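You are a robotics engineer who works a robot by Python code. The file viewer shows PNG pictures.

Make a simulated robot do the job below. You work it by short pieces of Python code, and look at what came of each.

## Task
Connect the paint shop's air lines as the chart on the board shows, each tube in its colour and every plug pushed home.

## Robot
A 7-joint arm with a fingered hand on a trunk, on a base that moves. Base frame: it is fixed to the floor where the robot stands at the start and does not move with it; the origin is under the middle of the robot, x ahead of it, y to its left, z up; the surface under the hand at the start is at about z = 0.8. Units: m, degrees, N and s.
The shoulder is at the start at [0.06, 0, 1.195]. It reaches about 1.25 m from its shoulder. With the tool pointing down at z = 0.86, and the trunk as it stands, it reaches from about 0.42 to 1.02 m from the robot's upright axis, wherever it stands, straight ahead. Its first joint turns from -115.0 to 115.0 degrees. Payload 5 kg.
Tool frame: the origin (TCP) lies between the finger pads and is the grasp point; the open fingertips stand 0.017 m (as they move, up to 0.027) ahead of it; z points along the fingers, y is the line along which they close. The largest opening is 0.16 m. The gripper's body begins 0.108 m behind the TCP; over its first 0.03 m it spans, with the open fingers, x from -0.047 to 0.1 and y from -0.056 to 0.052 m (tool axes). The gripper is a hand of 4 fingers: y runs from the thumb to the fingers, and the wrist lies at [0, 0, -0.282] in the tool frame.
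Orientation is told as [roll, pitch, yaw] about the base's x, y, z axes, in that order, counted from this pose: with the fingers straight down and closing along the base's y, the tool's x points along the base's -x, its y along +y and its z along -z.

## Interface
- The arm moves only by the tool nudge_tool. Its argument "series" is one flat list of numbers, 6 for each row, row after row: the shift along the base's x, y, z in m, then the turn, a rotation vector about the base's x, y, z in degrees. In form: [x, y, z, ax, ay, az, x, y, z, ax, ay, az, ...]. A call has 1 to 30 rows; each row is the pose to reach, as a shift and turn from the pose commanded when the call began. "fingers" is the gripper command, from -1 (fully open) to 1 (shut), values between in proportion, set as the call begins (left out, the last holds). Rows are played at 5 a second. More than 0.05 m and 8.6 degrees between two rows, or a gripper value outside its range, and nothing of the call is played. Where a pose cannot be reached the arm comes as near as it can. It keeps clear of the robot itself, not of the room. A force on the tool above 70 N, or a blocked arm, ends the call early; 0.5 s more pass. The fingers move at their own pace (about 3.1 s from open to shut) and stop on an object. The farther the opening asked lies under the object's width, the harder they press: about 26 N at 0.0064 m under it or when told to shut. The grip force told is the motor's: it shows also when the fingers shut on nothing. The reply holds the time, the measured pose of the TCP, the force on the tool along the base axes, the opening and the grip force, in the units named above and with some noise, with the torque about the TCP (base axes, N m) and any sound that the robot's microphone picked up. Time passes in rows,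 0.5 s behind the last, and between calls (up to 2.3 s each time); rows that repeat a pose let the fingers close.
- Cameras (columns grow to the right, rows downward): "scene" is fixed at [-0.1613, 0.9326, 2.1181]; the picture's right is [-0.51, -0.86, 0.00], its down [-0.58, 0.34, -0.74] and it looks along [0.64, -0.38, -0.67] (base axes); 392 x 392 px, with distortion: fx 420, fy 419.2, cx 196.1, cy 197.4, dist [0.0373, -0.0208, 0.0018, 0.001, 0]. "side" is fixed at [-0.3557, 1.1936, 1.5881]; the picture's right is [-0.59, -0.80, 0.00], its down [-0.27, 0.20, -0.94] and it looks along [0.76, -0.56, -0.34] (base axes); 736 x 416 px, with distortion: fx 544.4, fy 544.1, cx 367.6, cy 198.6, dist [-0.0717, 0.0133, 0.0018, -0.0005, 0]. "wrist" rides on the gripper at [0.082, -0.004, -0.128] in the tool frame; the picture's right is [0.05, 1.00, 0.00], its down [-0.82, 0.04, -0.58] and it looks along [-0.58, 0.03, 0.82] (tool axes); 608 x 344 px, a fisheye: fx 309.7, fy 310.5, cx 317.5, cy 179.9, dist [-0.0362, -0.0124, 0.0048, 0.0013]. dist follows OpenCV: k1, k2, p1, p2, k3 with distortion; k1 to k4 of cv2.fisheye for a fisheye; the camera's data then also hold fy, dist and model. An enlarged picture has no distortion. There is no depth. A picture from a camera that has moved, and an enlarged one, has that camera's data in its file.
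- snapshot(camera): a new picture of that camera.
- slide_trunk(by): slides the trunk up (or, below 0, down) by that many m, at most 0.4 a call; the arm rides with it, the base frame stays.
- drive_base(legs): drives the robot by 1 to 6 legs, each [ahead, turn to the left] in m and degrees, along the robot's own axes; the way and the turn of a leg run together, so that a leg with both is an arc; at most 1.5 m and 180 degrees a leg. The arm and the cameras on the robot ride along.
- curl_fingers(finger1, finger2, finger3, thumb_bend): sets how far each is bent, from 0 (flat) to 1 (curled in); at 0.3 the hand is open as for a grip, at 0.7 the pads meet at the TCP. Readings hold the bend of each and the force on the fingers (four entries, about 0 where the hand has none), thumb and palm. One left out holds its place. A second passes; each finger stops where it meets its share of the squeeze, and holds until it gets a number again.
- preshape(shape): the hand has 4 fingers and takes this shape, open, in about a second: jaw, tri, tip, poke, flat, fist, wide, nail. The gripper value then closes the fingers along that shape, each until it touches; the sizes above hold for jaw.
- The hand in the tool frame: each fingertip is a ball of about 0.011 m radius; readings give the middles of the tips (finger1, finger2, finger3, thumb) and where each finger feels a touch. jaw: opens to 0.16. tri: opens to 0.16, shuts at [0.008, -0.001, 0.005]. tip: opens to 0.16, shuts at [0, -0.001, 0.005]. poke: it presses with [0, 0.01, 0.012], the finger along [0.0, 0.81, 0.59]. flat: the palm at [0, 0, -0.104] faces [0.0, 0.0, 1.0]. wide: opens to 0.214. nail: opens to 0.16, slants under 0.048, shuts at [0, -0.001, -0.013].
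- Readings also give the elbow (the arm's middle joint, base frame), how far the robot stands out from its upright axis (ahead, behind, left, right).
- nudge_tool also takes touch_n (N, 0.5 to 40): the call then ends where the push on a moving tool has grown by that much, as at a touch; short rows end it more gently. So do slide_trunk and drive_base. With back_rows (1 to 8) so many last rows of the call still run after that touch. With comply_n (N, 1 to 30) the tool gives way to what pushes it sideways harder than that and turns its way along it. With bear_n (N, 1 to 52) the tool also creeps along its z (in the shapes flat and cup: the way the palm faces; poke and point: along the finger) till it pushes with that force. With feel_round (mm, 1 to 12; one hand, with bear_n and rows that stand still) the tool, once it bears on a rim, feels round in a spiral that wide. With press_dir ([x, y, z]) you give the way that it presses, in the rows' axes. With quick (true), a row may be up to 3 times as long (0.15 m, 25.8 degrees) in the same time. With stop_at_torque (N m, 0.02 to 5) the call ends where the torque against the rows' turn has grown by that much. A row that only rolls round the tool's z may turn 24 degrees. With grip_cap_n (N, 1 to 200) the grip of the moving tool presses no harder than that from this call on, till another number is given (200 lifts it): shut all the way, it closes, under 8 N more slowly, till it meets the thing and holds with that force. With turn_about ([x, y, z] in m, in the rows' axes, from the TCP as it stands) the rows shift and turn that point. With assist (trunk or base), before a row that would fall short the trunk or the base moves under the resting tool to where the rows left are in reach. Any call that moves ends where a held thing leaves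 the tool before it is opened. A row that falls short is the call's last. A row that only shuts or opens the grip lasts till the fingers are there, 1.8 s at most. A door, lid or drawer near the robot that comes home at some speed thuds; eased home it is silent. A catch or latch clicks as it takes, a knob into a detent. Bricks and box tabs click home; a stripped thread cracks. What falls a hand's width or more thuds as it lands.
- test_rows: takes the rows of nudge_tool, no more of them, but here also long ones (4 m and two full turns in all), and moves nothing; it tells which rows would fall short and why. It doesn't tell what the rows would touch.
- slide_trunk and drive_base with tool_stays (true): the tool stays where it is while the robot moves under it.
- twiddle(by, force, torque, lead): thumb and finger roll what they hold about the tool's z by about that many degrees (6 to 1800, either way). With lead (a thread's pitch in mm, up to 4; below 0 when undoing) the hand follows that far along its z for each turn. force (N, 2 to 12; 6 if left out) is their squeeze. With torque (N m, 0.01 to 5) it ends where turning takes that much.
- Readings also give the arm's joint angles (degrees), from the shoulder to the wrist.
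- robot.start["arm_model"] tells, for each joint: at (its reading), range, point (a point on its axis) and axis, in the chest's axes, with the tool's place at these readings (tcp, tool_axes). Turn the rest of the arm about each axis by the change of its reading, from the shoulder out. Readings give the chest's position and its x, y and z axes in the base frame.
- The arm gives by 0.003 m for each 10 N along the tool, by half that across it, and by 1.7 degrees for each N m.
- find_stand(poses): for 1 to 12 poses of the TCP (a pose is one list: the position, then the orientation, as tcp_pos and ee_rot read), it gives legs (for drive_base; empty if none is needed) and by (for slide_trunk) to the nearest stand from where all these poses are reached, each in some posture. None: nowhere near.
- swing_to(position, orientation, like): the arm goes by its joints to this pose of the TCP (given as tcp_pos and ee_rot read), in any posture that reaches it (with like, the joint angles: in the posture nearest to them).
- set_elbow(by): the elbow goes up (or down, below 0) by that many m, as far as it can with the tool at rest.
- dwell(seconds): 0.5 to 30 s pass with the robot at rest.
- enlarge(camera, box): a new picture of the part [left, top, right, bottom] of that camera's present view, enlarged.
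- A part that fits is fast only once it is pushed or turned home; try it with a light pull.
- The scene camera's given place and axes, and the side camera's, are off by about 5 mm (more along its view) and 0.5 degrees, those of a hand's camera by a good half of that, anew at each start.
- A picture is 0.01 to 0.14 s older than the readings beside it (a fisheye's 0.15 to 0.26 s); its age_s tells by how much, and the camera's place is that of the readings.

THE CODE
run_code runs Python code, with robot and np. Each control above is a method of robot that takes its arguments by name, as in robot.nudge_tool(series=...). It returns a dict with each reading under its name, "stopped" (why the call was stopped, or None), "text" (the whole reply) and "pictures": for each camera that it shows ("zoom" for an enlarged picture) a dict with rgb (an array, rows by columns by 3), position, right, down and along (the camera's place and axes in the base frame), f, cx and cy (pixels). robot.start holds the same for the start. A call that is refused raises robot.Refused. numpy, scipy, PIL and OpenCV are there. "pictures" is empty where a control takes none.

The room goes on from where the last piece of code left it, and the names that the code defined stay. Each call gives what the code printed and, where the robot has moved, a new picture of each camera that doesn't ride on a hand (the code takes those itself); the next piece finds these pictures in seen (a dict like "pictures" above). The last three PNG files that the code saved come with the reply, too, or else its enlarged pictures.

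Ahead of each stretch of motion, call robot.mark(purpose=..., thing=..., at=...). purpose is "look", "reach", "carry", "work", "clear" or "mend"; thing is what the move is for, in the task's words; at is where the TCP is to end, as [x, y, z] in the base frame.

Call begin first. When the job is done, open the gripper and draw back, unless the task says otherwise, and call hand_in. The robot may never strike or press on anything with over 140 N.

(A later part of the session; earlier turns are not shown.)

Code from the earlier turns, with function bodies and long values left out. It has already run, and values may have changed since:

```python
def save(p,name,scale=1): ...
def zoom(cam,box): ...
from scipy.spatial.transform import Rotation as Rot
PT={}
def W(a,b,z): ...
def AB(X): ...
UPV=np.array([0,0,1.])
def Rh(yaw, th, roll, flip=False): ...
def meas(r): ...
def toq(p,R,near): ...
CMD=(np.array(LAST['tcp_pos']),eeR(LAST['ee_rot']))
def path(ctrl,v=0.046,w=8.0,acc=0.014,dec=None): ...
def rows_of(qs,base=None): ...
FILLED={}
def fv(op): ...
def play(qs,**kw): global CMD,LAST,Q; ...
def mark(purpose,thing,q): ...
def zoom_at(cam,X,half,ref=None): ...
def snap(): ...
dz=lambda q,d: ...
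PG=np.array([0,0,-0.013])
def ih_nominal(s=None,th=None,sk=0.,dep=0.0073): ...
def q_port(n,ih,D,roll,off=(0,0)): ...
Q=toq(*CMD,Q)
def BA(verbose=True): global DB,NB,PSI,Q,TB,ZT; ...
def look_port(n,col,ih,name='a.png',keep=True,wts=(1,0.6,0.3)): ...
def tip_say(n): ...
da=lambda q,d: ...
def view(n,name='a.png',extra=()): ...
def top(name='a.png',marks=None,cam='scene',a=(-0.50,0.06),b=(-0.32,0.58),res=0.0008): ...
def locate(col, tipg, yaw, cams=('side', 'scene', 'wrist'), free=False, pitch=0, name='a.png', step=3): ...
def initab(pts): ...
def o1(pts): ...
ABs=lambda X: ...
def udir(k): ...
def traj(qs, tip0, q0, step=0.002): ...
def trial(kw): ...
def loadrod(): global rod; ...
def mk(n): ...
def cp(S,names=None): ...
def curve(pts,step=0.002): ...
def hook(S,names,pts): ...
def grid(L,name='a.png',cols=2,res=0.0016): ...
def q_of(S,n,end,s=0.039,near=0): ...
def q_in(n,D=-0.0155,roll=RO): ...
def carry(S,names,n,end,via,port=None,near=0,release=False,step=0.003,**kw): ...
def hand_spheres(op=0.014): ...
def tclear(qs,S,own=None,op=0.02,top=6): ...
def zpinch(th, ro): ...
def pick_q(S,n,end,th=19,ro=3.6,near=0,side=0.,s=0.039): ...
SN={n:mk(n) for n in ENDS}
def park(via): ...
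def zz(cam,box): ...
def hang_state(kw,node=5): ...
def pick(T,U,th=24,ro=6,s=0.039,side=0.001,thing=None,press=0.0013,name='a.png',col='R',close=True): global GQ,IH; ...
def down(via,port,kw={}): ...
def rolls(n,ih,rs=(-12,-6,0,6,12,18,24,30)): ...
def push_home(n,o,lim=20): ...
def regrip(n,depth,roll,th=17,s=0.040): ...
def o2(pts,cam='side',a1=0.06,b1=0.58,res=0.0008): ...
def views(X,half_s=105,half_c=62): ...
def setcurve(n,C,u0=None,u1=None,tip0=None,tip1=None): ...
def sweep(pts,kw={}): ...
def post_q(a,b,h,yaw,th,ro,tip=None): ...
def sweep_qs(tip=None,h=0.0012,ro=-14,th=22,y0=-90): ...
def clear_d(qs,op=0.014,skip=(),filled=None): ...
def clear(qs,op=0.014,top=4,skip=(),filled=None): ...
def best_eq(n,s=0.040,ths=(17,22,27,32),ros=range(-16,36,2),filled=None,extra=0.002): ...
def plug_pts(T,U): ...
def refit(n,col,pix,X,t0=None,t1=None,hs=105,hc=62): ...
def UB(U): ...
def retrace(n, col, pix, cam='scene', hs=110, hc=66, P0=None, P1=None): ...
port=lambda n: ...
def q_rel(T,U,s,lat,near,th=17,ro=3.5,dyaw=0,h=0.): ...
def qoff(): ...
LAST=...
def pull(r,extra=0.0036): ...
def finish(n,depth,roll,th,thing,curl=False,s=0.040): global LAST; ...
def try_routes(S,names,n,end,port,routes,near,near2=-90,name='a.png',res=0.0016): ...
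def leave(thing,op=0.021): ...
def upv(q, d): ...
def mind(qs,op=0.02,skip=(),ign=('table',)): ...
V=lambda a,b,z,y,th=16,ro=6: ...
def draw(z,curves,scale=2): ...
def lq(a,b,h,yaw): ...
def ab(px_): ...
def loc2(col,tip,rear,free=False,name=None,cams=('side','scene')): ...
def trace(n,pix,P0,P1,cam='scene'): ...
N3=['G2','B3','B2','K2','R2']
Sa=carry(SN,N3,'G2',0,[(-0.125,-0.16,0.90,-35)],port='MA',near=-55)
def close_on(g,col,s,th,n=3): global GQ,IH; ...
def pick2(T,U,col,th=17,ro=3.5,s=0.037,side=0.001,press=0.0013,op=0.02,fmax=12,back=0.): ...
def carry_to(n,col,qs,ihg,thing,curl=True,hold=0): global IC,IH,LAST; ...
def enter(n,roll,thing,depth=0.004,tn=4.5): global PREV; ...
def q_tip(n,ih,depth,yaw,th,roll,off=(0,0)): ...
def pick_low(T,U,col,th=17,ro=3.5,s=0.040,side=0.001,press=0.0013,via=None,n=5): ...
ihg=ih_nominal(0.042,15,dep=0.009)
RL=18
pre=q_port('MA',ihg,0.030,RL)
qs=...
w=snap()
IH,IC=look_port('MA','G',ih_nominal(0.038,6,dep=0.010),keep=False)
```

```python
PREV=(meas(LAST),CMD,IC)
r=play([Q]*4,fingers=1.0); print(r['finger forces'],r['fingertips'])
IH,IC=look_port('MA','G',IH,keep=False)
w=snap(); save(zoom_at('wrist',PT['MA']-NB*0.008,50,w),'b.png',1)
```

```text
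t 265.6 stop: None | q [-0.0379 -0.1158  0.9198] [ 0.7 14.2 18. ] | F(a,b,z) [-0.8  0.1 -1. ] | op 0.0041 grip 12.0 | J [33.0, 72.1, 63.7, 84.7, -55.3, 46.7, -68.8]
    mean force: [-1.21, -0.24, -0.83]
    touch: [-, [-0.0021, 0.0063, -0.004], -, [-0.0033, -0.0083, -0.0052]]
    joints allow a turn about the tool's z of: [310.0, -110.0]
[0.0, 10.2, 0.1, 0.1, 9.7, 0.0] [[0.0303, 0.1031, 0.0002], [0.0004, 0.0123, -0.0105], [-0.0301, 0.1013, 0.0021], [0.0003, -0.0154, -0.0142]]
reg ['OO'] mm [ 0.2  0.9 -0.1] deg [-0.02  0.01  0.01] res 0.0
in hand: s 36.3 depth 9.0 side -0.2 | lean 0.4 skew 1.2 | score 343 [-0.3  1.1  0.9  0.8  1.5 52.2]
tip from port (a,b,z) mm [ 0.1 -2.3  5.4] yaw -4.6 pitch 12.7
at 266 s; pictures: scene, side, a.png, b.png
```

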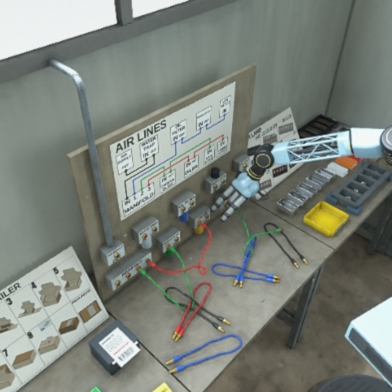

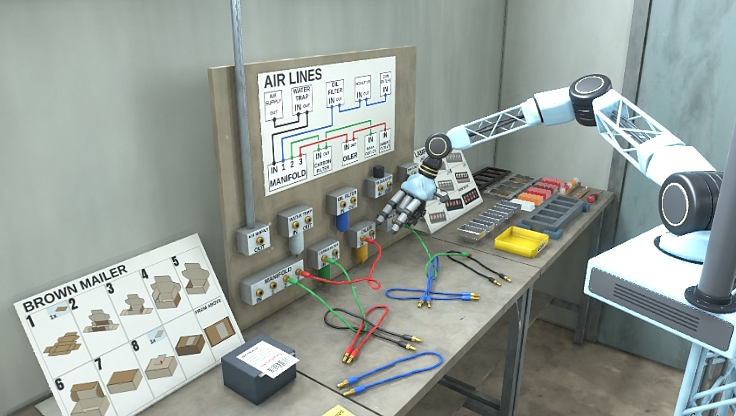

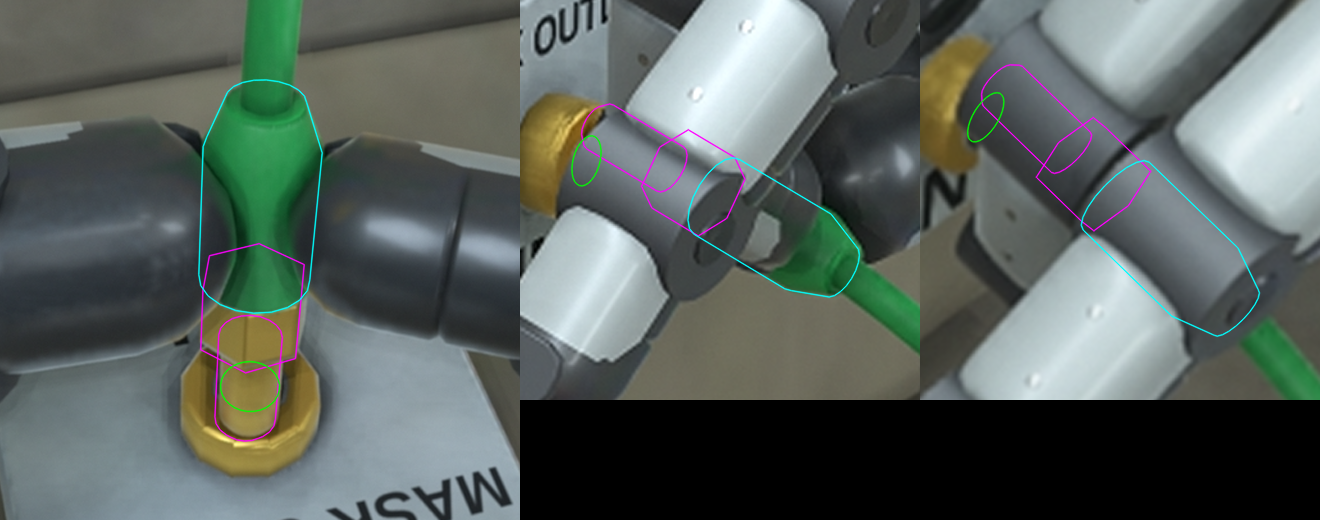

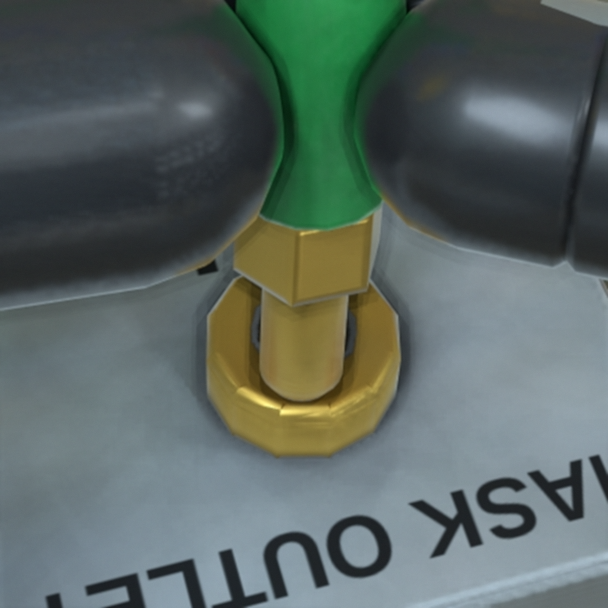

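```python
pc,Rc=CMD
ICm=(IC[0]+Rc.T@(TB*0.0005-UPV*0.0008),IC[1],IC[2]); IC=ICm; PREV=(meas(LAST),CMD,IC)
upt=lambda d,ro=17:(-np.sin(np.radians(ro))*d,np.cos(np.radians(ro))*d)
qs=[da(Q,-0.002),q_tip('MA',IC,-0.0025,0.7,10.5,17.5,upt(0.001)),q_tip('MA',IC,-0.0025,0.7,7.2,17,upt(-0.0026)),q_tip('MA',IC,-0.0015,0.7,7.2,17,upt(-0.0028)),
    q_tip('MA',IC,0.0005,0.7,7.2,17,upt(-0.0026)),q_tip('MA',IC,0.0018,0.7,7.2,17,upt(-0.0016)),q_tip('MA',IC,0.003,0.7,7.4,17,upt(-0.0003)),q_tip('MA',IC,0.0045,0.7,7.6,17,upt(0.0008))]
print(np.array(qs)); print(clear(qs,0.006,4,skip=('MA',)))
if mind(qs,0.006,('MA',))>0.001:
    mark('work','green plug into the mask outlet',qs[-1])
    r=play(qs); o=tip_say('MA'); print(r['finger forces'])
    IH,IC=look_port('MA','G',IH,keep=False)
    w=snap(); save(zoom_at('wrist',PT['MA']-NB*0.008,50,w),'b.png',1)
```

```text
[[-0.0404 -0.1151  0.9211  0.7308 14.2066 17.9711]
 [-0.0408 -0.1143  0.9198  0.7    10.5    17.5   ]
 [-0.0405 -0.1138  0.9184  0.7     7.2    17.    ]
 [-0.0395 -0.1138  0.9182  0.7     7.2    17.    ]
 [-0.0375 -0.1138  0.9184  0.7     7.2    17.    ]
 [-0.0362 -0.1141  0.9194  0.7     7.2    17.    ]
 [-0.0351 -0.1145  0.9205  0.7     7.4    17.    ]
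 [-0.0336 -0.1147  0.9214  0.7     7.6    17.    ]]
body-blkRE 7@7, body-blkGU 7@7, body-portRO 7@7, body-portGU 9@7
t 267.8 stop: None | q [-0.0349 -0.1141  0.92  ] [ 0.9  8.1 16.9] | F(a,b,z) [-1.4 -1.  -1.8] | op 0.004 grip 21.9 | J [29.5, 73.2, 63.6, 78.3, -52.0, 55.6, -72.4]
    touch: [-, [-0.0012, 0.0047, -0.0034], -, [-0.0044, -0.0083, -0.005]]
    joints allow a turn about the tool's z of: [310.0, -110.0]
   tip by readings mm [2.9 1.3 1. ] yaw -2.4 pitch 6.9
[0.0, 13.2, 0.0, 0.0, 14.8, 0.0]
reg ['OO'] mm [ 0.4  0.3 -0.2] deg [-0.01  0.01  0.  ] res 0.0
in hand: s 37.9 depth 9.1 side 1.6 | lean 1.4 skew 1.6 | score 395 [  1.5  -1.7  -0.1  -0.4  -1.  111. ]
tip from port (a,b,z) mm [ 3.9 -0.7  0.4] yaw -2.6 pitch 5.9
at 268 s; pictures: scene, side, a.png, b.png
```

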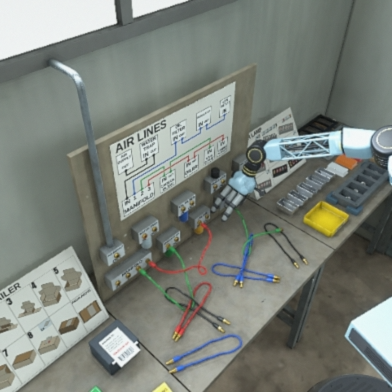

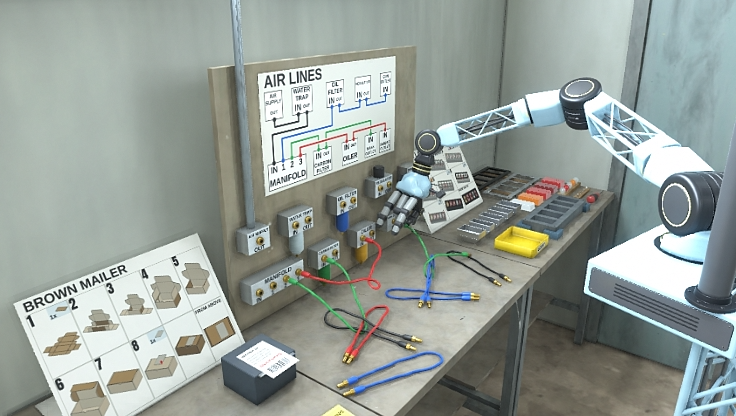

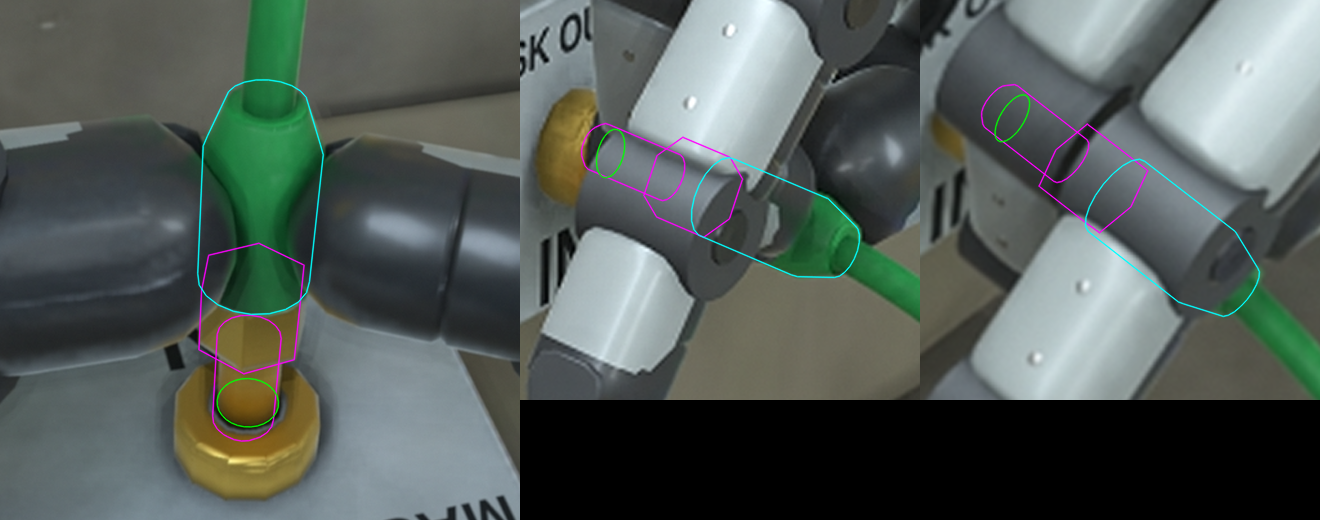

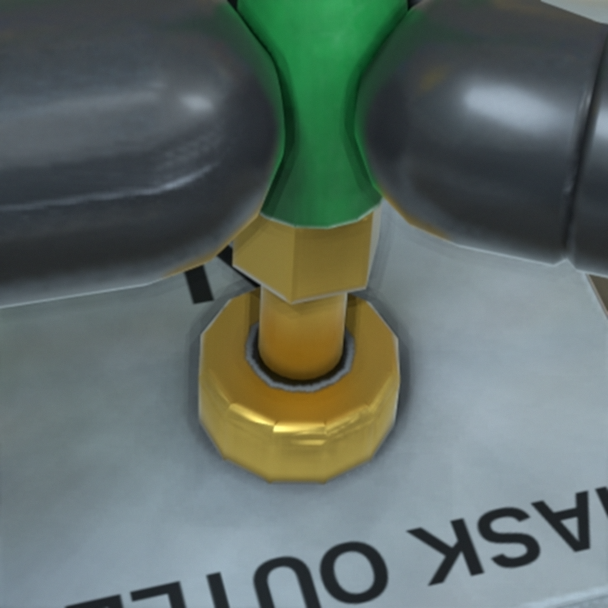

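```python
q0=Q.copy(); q1=q0+[0.0015,-0.0018,0.003,0,3,2]; q2=q0+[0.0095,-0.0022,0.0032,0,7,4.5]
qs=[(q0+q1)/2,q1]+[q1+(q2-q1)*i/5 for i in range(1,6)]
print(clear(qs,0.006,4,skip=('MA',)))
r=play(qs,touch_n=12); print(r['finger forces'])
IH,IC=look_port('MA','G',ih_nominal(0.037,14,dep=0.0095),keep=False)
w=snap(); save(zoom_at('wrist',PT['MA']-NB*0.008,50,w),'b.png',1)
```

```text
body-blkGU 8@0, f3-blkRE 9@6, body-blkRE 9@0, body-portGU 9@0
t 269.8 stop: stopped in row 7: the force on the tool changed by as much as was asked; the commanded pose now lies on the row's line, as far along as the tool got | q [-0.0301 -0.1162  0.9204] [ 1.8 13.3 20.6] | F(a,b,z) [ 1.  -0.2  1.2] | op 0.0016 grip 25.7 | J [32.6, 74.3, 65.1, 80.9, -52.1, 49.6, -73.4]
    touch: [-, [-0.0036, 0.0049, -0.0027], [-0.0353, 0.1012, 0.0107], [-0.0044, -0.0088, -0.0034]]
    joints allow a turn about the tool's z of: [310.0, -100.0]
    stopped in row 7: the force on the tool changed by as much as was asked; the commanded pose now lies on the row's line, as far along as the tool got
[0.0, 23.4, 0.9, 0.1, 25.5, 0.0]
reg ['OO'] mm [ 1.3  1.  -0.6] deg [-0.02  0.03  0.01] res 0.1
in hand: s 39.4 depth 10.3 side 2.1 | lean 11.7 skew 2.0 | score 319 [ 2.7 -2.1 -0.8 -2.   2.3 55.5]
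tip from port (a,b,z) mm [ 9.6 -0.5 -2.8] yaw -0.6 pitch 0.8
at 270 s; pictures: scene, side, a.png, b.png
```

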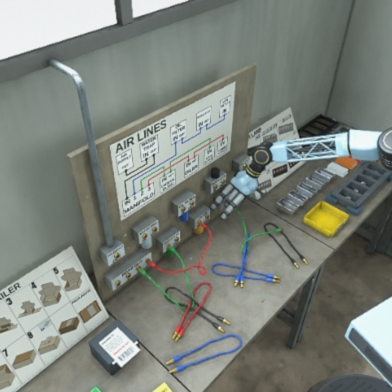

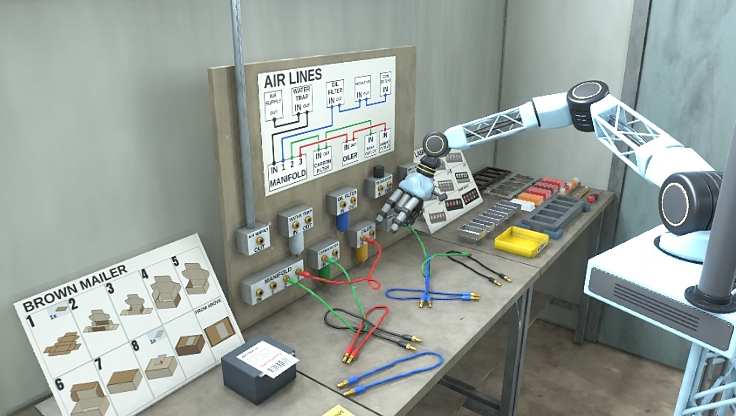

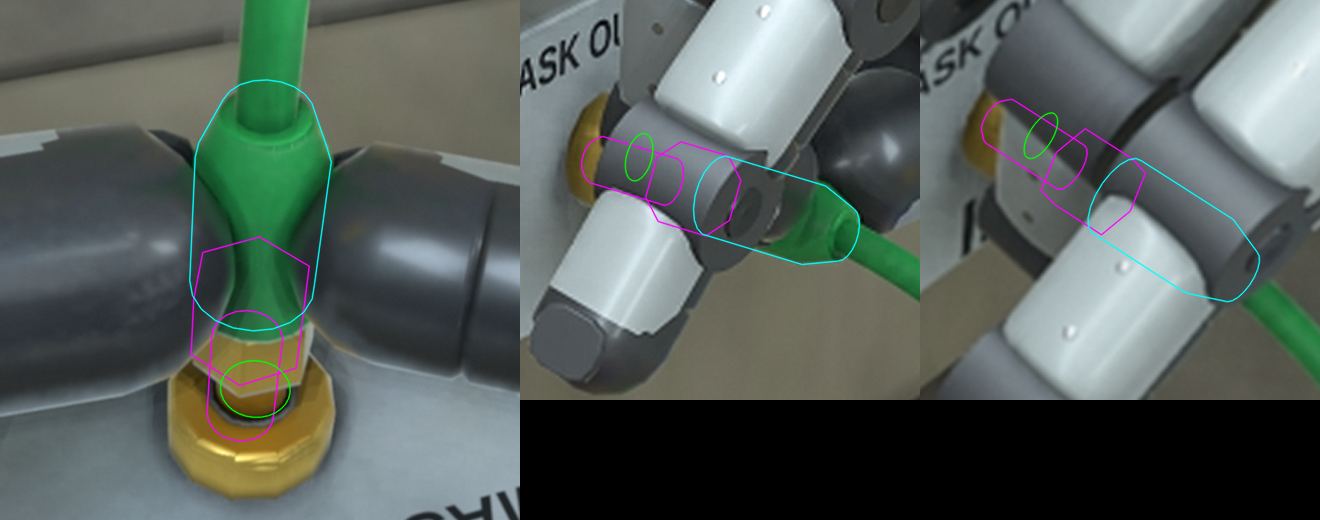

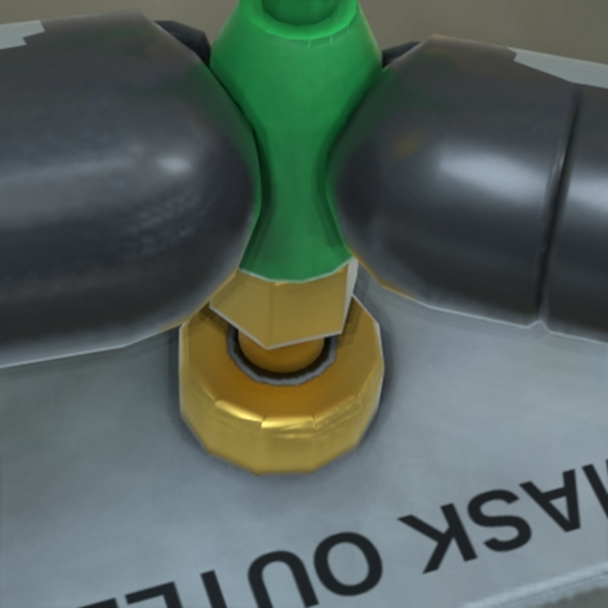

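```python
def finish(n,depth,roll,th,thing,curl=False,s=0.040):
    global LAST
    P_=AB(PT[n]); gq=np.array([depth-s,P_[1]+0.0012,P_[2]+0.0012,0,th,roll]); home=da(gq,0.0155-depth)
    print(clear(gq,0.02,3,skip=(n,)), '| home', clear(da(home,0.002),0.012,3,skip=(n,)))
    mark('work',thing,home)
    r=play([Q]+path([Q,gq],v=0.005,w=3,acc=0.004),fingers=fv(0.020))
    r=play([gq]*2,fingers=1.0); print(r['finger forces'],r['fingertips'][1],r['fingertips'][3])
    if min(r['finger forces'][1],r['finger forces'][4])<8: return r
    if curl: LAST=robot.curl_fingers(finger1=0.0,finger3=0.0)
    d=0.0155-depth+0.0095; k=int(np.ceil(d/0.002))
    r=play([da(gq,d*i/k) for i in range(1,k+1)],touch_n=26); print(r['finger forces'])
    if 'snap' in r['text']: r=pull(r); print('SNAPPED')
    w=snap(); save(zoom_at('wrist',W(*Q[:3]),80,w),'b.png',1)
    return r
q0=Q+[0,0,0.001,0,0.5,1]
r=play([da(q0,0.002*i) for i in(1,2,3)]); print(r['finger forces'])
r=finish('MA',0.011,24,24,'green plug into the mask outlet: push home')
```

```text
t 270.8 stop: None | q [-0.0296 -0.1162  0.9205] [ 1.6 13.5 21.2] | F(a,b,z) [-12.1  -0.   -1.4] | op 0.0015 grip 26.1 | J [32.8, 74.6, 65.3, 80.8, -51.7, 49.2, -73.5]
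    touch: [-, [-0.0034, 0.0056, -0.0026], -, [-0.0053, -0.008, -0.0036]]
    joints allow a turn about the tool's z of: [310.0, -100.0]
[0.0, 21.8, 0.1, 0.1, 24.1, 0.1]
f3-blkRE 23@0, f3-blkOL 25@0, thtip-blkMA 26@0 | home f3-blkRE 18@0, thtip-blkMA 20@0, f2tip-blkMA 21@0
t 274.5 stop: None | q [-0.029  -0.1131  0.9173] [-0.  24.  23.9] | F(a,b,z) [-0.3  0.5  0. ] | op 0.02 grip 0.0 | J [36.6, 72.6, 62.9, 90.0, -56.6, 32.3, -65.8]
    joints allow a turn about the tool's z of: [320.0, -110.0]
t 275.9 stop: None | q [-0.0286 -0.1108  0.9164] [-0.2 23.9 23.9] | F(a,b,z) [ 0.5 -0.6 -1. ] | op 0.0079 grip 25.7 | J [36.5, 72.7, 62.9, 89.9, -56.6, 32.4, -65.9]
    mean force: [0.21, -0.04, 0.25]
    touch: [-, [0.0009, 0.0057, -0.0119], -, [-0.0002, -0.0094, -0.0133]]
    joints allow a turn about the tool's z of: [320.0, -110.0]
[0.0, 20.4, 0.0, 0.1, 21.2, 0.0] [0.0003, 0.0121, -0.0134] [-0.0001, -0.0178, -0.014]
t 277.6 stop: None | q [-0.0211 -0.1125  0.917 ] [-0.2 23.9 23.9] | F(a,b,z) [-16.1  -0.6   1.2] | op 0.0079 grip 26.0 | J [35.8, 73.2, 63.0, 88.3, -56.2, 33.1, -66.6]
    touch: [-, [0.0001, 0.0047, -0.0115], -, [0.0007, -0.0078, -0.014]]
    joints allow a turn about the tool's z of: [320.0, -110.0]
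    heard: snap
[0.0, 24.7, 0.0, 0.0, 24.8, 0.0]
t 278.5 stop: None | q [-0.0225 -0.1121  0.9174] [-0.1 24.  23.9] | F(a,b,z) [ 6.5 -0.1  1.1] | op 0.007 grip 25.3 | J [36.1, 72.9, 62.9, 88.9, -56.2, 32.7, -66.5]
    touch: [-, [0.0017, 0.0053, -0.0107], -, [-0.0002, -0.0077, -0.0126]]
    joints allow a turn about the tool's z of: [320.0, -110.0]
SNAPPED
at 278 s; pictures: scene, side, b.png
```

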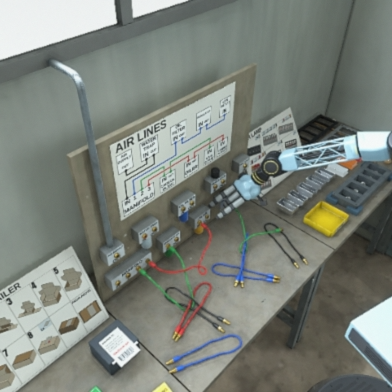

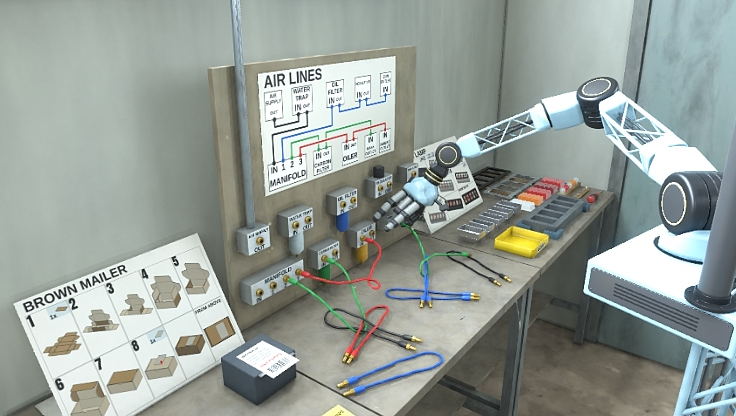

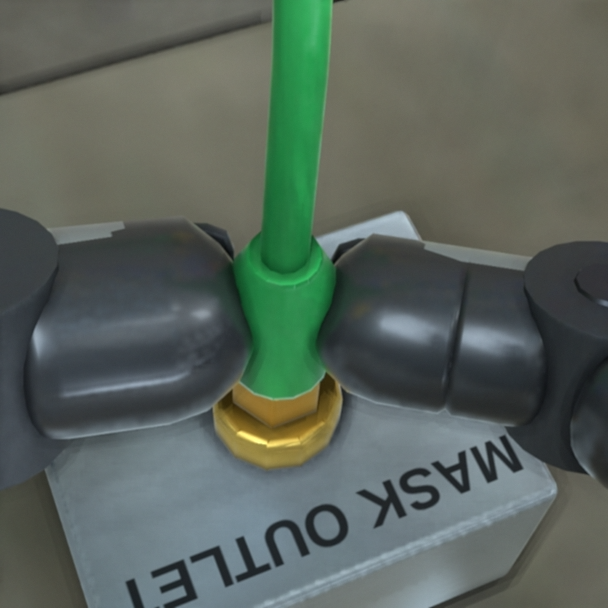

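```python
FILLED['MA']='G'
p,R=meas(LAST)
for i in range(4):
    w=snap(); print(np.round(R.T@(w['position']-p)*1e3,2), np.round(R.T@w['along'],4))
z=zoom('wrist',[200,100,400,300]); print(np.round(R.T@(z['position']-p)*1e3,2))
X=W(-0.2,-0.13,0.83); save(zoom_at('side',X,75),'a.png',2); save(zoom_at('scene',X,48),'b.png',3); top('c.png')
```

```text
[  80.95   -4.84 -126.1 ] [-0.5771  0.0296  0.8162]
[  80.95   -4.84 -126.1 ] [-0.5771  0.0296  0.8162]
[  80.95   -4.84 -126.1 ] [-0.5771  0.0296  0.8162]
[  80.95   -4.84 -126.1 ] [-0.5771  0.0296  0.8162]
[  80.95   -4.84 -126.1 ]
at 278 s; pictures: a.png, b.png, c.png
```

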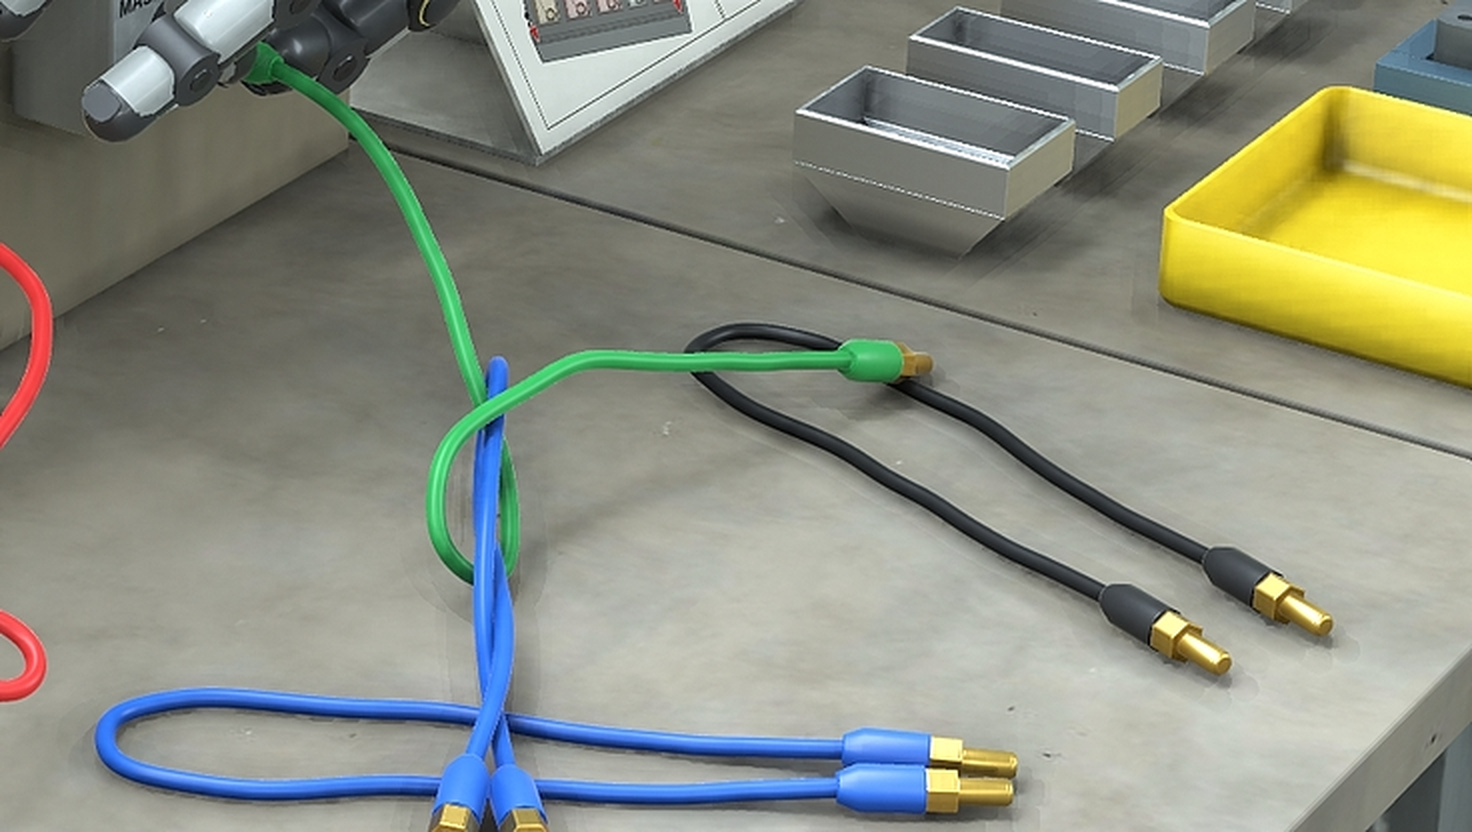

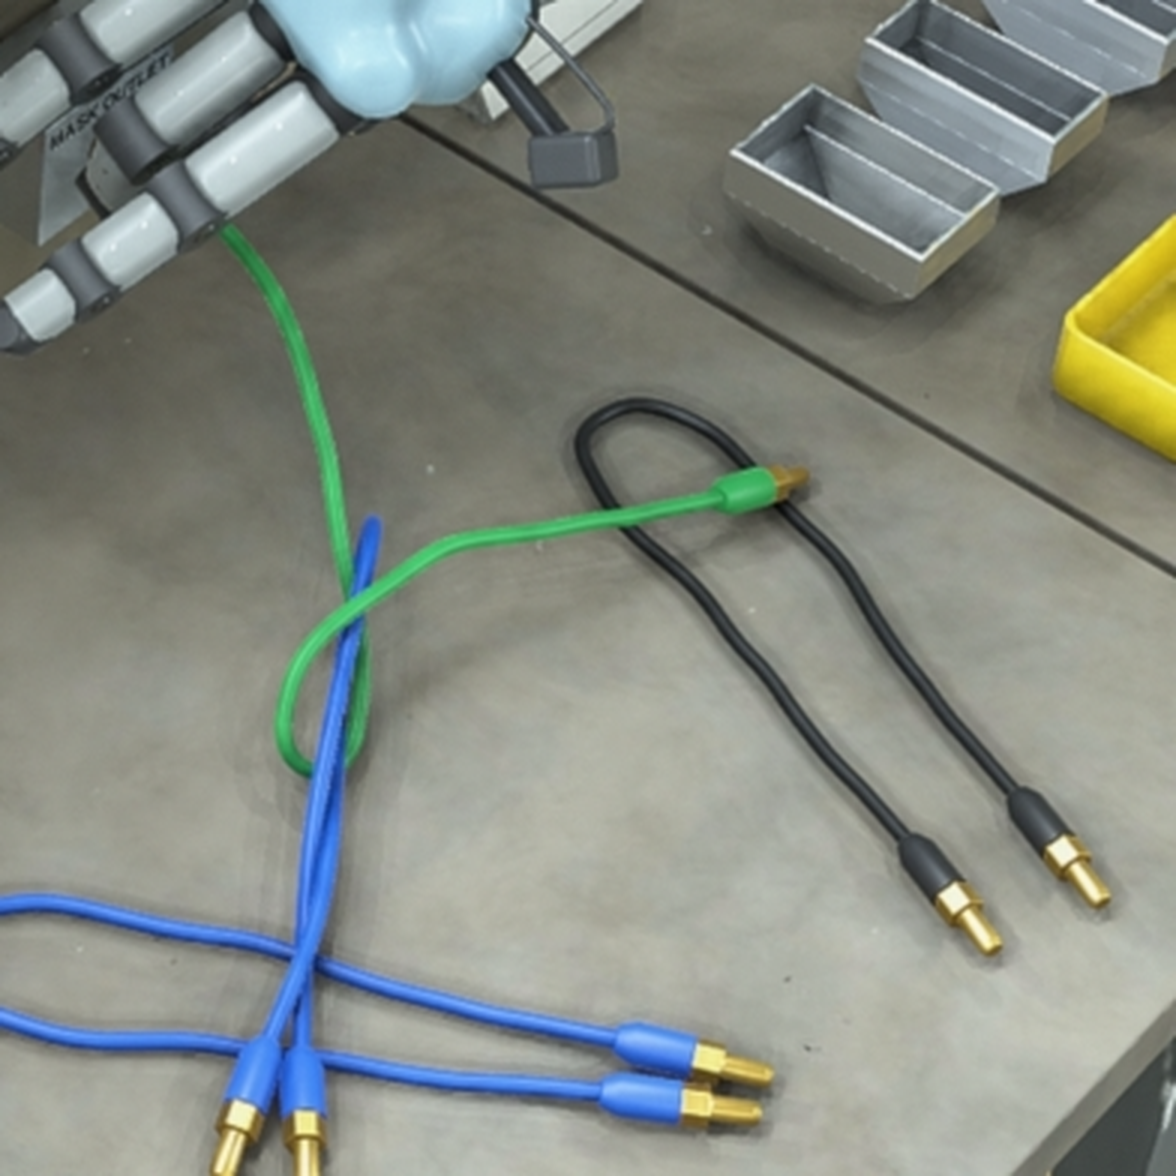

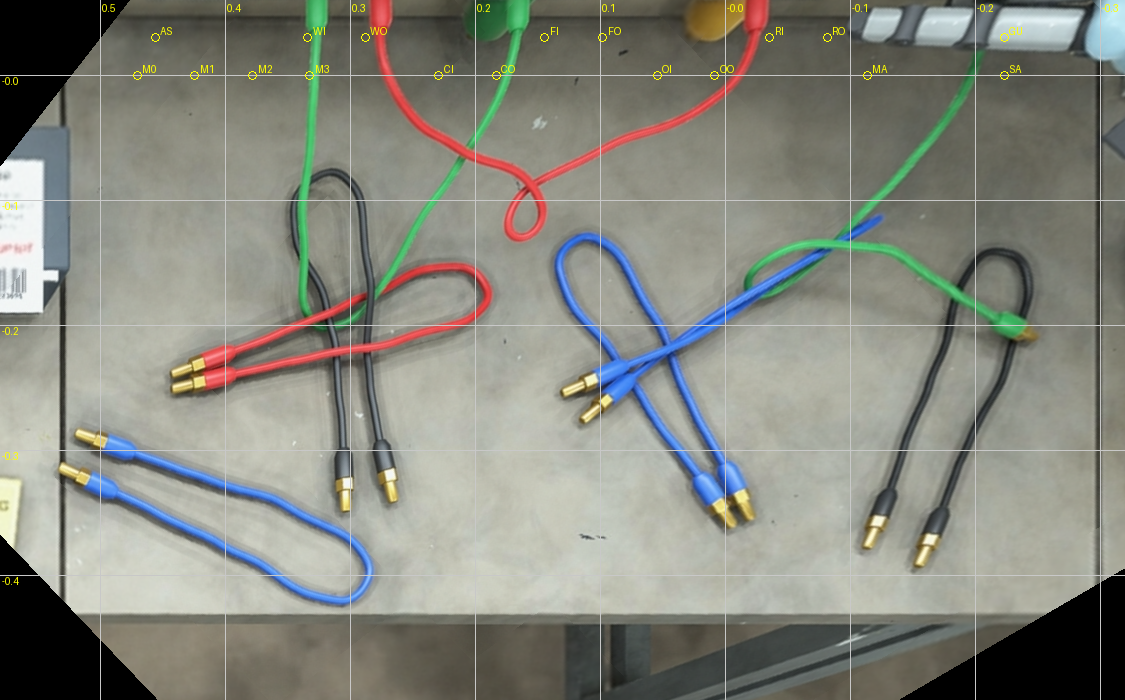

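```python
X=W(-0.165,-0.04,0.85); zs=zoom_at('side',X,36); zc=zoom_at('scene',X,20); save(zs,'a.png',2); save(zc,'b.png',3)
T,U,H=locate('G',(-0.215,-0.245,0.806),-120,cams=('side','scene'),free=True,pitch=-25,name='c.png',step=5)
```

```text
G tip [-0.2105 -0.2487  0.8044] yaw -100.1 pitch -20.8 score 659
at 278 s; pictures: a.png, b.png, c.png
```

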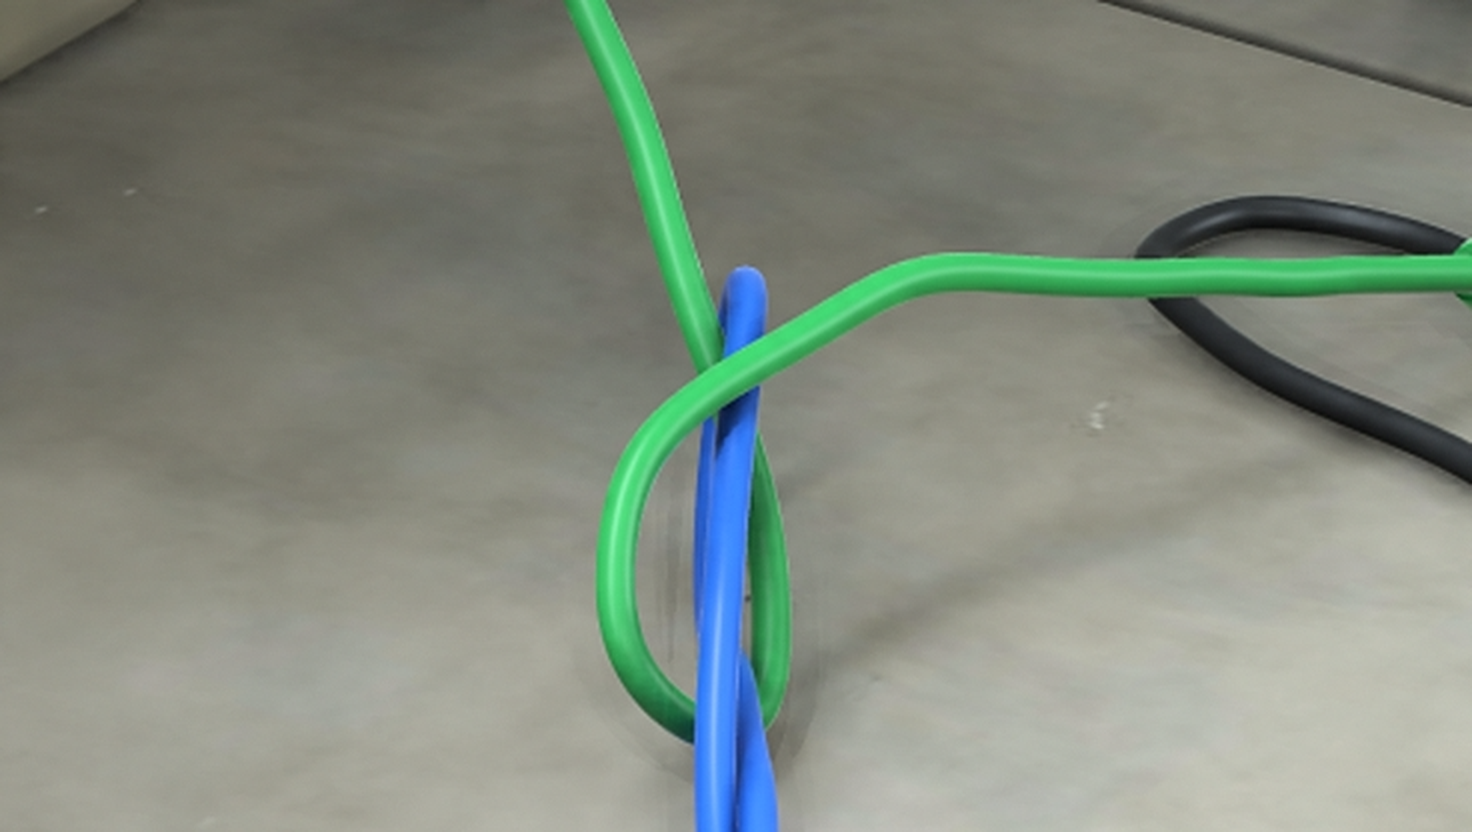

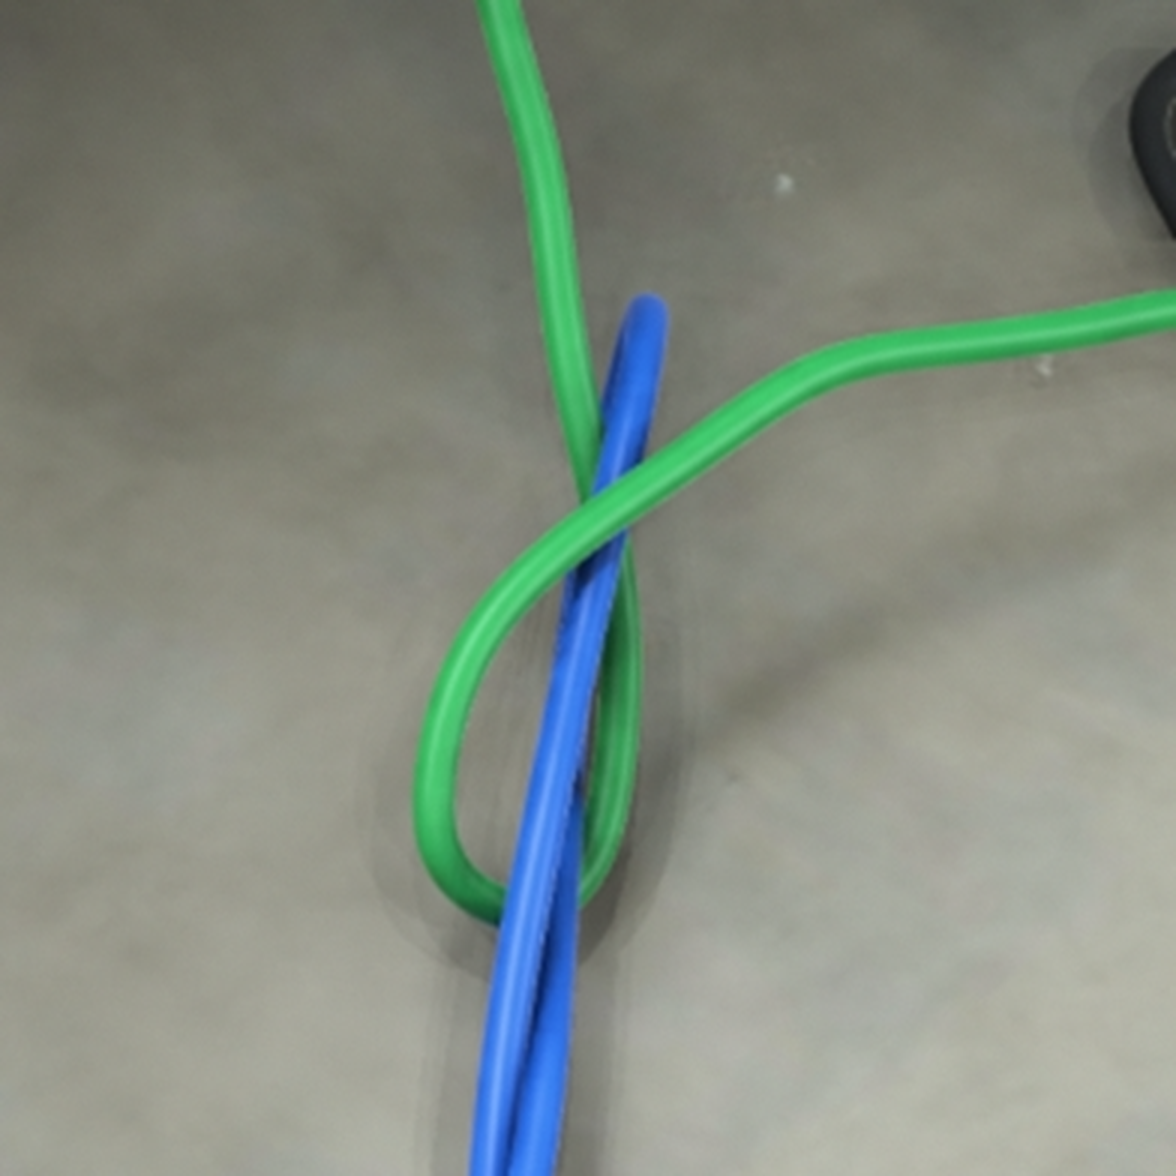

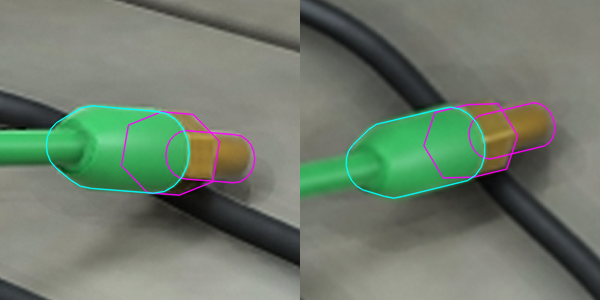

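```python
Gb=(T,U)
SN['G2']=Sa['G2']; SN['B3']=Sa['B3']
C=retrace('G2','G',[(975,65,105),(935,135,80),(880,195,50),(830,255,22),(800,280,8),(765,295,4),(748,280,14),(765,257,35),(810,244,55),(860,246,58),(890,250,56),(950,288,38)],P0=port('MA'),P1=Gb,hs=80,hc=50)
Bx=loc2('B',(562,394),(624,366)); By=loc2('B',(582,422),(634,378))
trace('B3',[(672,348,17),(720,322,13),(765,295,11),(810,268,6),(850,243,8),(872,228,24),(880,218,40),(860,228,52),(820,252,50),(770,285,34),(720,318,18),(672,350,10),(650,366,10)],Bx,By)
Rr={}
for k,v in {'north':[(-0.19,-0.17,0.93,-80),(-0.13,-0.02,1.02,-35),(-0.15,0.16,1.0,-5)],'mid':[(-0.21,-0.17,0.93,-85),(-0.20,0.0,1.0,-40),(-0.17,0.17,0.99,-5)]}.items():
    Rr[k]=carry(SN,N3,'G2',1,v,port='CO',near=-100)
grid([SN]+list(Rr.values()))
for s in(0.038,0.042):
  for ro in(22,25,28,31): print(s,ro,clear(q_port('CO',ih_nominal(s,13,dep=0.0098),-0.012,ro),0.006,3,('CO',)))
best_eq('CO',ths=(22,27))
```

```text
G length 0.443 z mm [112, 106, 99, 91, 84, 75, 67, 57, 47, 36, 26, 19, 15, 14, 16, 22, 31, 39, 45, 49, 51, 52, 51, 48, 44, 39, 34, 30, 27, 24, 22]
B tip [-0.2532  0.1286  0.8036] yaw 112.2 pitch -7.6 score 609
B tip [-0.2762  0.114   0.8049] yaw 131.7 pitch -4.0 score 670
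B3 len 0.463
0.038 22 f3-bowlWT 2@0, body-portFI 6@0, body-portFO 8@0
0.038 25 f3-bowlWT 4@0, body-portFI 9@0, body-blkOF 10@0
0.038 28 body-portFI 5@0, f3-bowlWT 7@0, body-portFO 9@0
0.038 31 body-portFI 2@0, body-portFO 7@0, body-blkOF 10@0
0.042 22 f3-bowlWT 5@0, body-portFI 10@0, body-portFO 12@0
0.042 25 f3-bowlWT 7@0, body-portFI 12@0, body-blkOF 14@0
0.042 28 body-portFI 8@0, f3-bowlWT 10@0, body-portFO 12@0
0.042 31 body-portFI 6@0, body-portFO 11@0, f3-blkWT 12@0
CO th 22 best roll 34 f3-bowlWT 8@0, f3-blkWT 10@0, f2tip-plugCI 12@0 | ok [28, 30, 32, 34]
CO th 27 best roll 34 f3-bowlWT 10@0, f3-blkWT 10@0, f2tip-plugCI 12@0 | ok [26, 28, 30, 32, 34]
at 278 s; pictures: a.png
```

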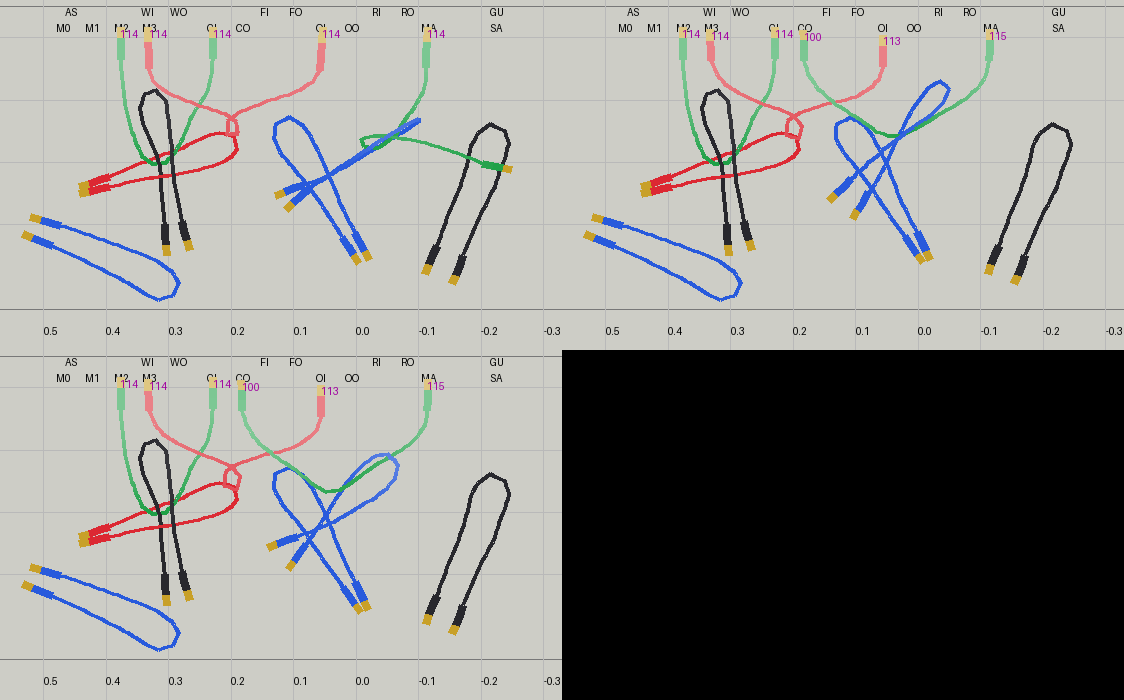

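```python
w=snap(); p,R=meas(LAST); p0,R0s=meas(robot.start); ws=robot.start['pictures']['wrist']
axs=lambda w:np.stack([w['right'],w['down'],w['along']],1)
MR=Rot.from_matrix([R.T@axs(w),R0s.T@axs(ws)]).mean().as_matrix(); MP=np.array([0.082,-0.004,-0.128])
print(np.round(R0s.T@(ws['position']-p0)*1e3,2),np.round(MR,3))
def tool_of(w):
    R=axs(w)@MR.T; return w['position']-R@MP,R
def qoff():
    d=Q-toq(*tool_of(snap()),Q); print('   offset cmd-picture mm',np.round(d[:3]*1e3,1),'cmd-reading',np.round((Q-toq(*meas(LAST),Q))[:3]*1e3,1)); d[2:]=0; return d
def q_air(T,U,near,s=0.041,lean=15,dep=0.009,ro=3.0,side=0.0012):
    yaw=np.degrees(np.arctan2(U@TB,U@NB)); yaw+=360*np.round((near-yaw)/360); th=lean+np.degrees(np.arcsin(U[2]))
    R=Rh(yaw,th,ro); t=ih_nominal(s,lean,dep=dep)[0]+np.array([0,-side,0]); return np.r_[AB(T-R@(t-PG)),yaw,th,ro]
g=q_air(*Gb,-100); print(g,clear(g,0.021,4),'|',tclear(g,SN,('G2',1)))
hv=dz(g,0.026)
qs=path([Q,da(upv(Q,0.03),-0.004),Q+[-0.08,-0.03,0.075,-25,-8,-10],V(-0.19,-0.20,0.96,-85,0,5),dz(hv,0.04),hv])
print(len(qs),clear(qs[1:],0.021,4,skip=('MA',)),'|',tclear(qs[2:],SN,own=('G2',0)))
t1=robot.test_rows(series=rows_of(qs))['text']; print(t1[:100])
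if mind(qs[1:],0.021,('MA',))>0.003 and t1.startswith('every'):
    r=leave('green plug in the mask outlet',0.021)
    mark('reach','green free plug',g)
    r=play(qs+[qs[-1]]); qoff()
    T,U,H=locate('G',AB(Gb[0]),-100.1,cams=('wrist','side'),free=True,pitch=-20.8,step=2)
    save(snap(),'b.png',2)
```

```text
[  81.2    -2.48 -125.5 ] [[ 0.052 -0.815 -0.577]
 [ 0.999  0.043  0.029]
 [ 0.001 -0.578  0.816]]
[  -0.2043   -0.2141    0.8274 -100.1237   -5.8372    3.    ] thtip-table 15@0, f2tip-table 17@0, th-table 20@0, f3-table 20@0 | 
17 f3-blkRE 17@1, f3-portRI 24@1, f3-portRO 26@0 | 
every row is in reach
fingertips at the last pose, as now bent (base frame): [[0.839, 0.033, 0.85], 
t 280.4 stop: None | q [-0.0237 -0.1126  0.9178] [-0.2 23.9 23.9] | F(a,b,z) [-0.4  0.2  1.3] | op 0.0217 grip 0.1 | J [36.1, 72.9, 63.0, 88.8, -56.0, 32.9, -66.6]
    mean force: [0.49, 0.18, -0.04]
    joints allow a turn about the tool's z of: [320.0, -110.0]
[0.0, 0.0, 0.0, 0.0, 0.0, 0.0]
t 284.3 stop: None | q [-0.2032 -0.2125  0.8529] [-99.9  -5.9   2.8] | F(a,b,z) [-0.3  0.5 -0.4] | op 0.0214 grip 0.0 | J [26.8, 53.4, 32.0, 102.1, -36.6, 32.8, 18.6]
    joints allow a turn about the tool's z of: [230.0, -210.0]
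   offset cmd-picture mm [-0.6 -2.7  0.8] cmd-reading [-1.1 -1.6  0.5]
G tip [-0.2106 -0.2469  0.8053] yaw -98.1 pitch -21.2 score 885
at 284 s; pictures: scene, side, a.png, b.png
```

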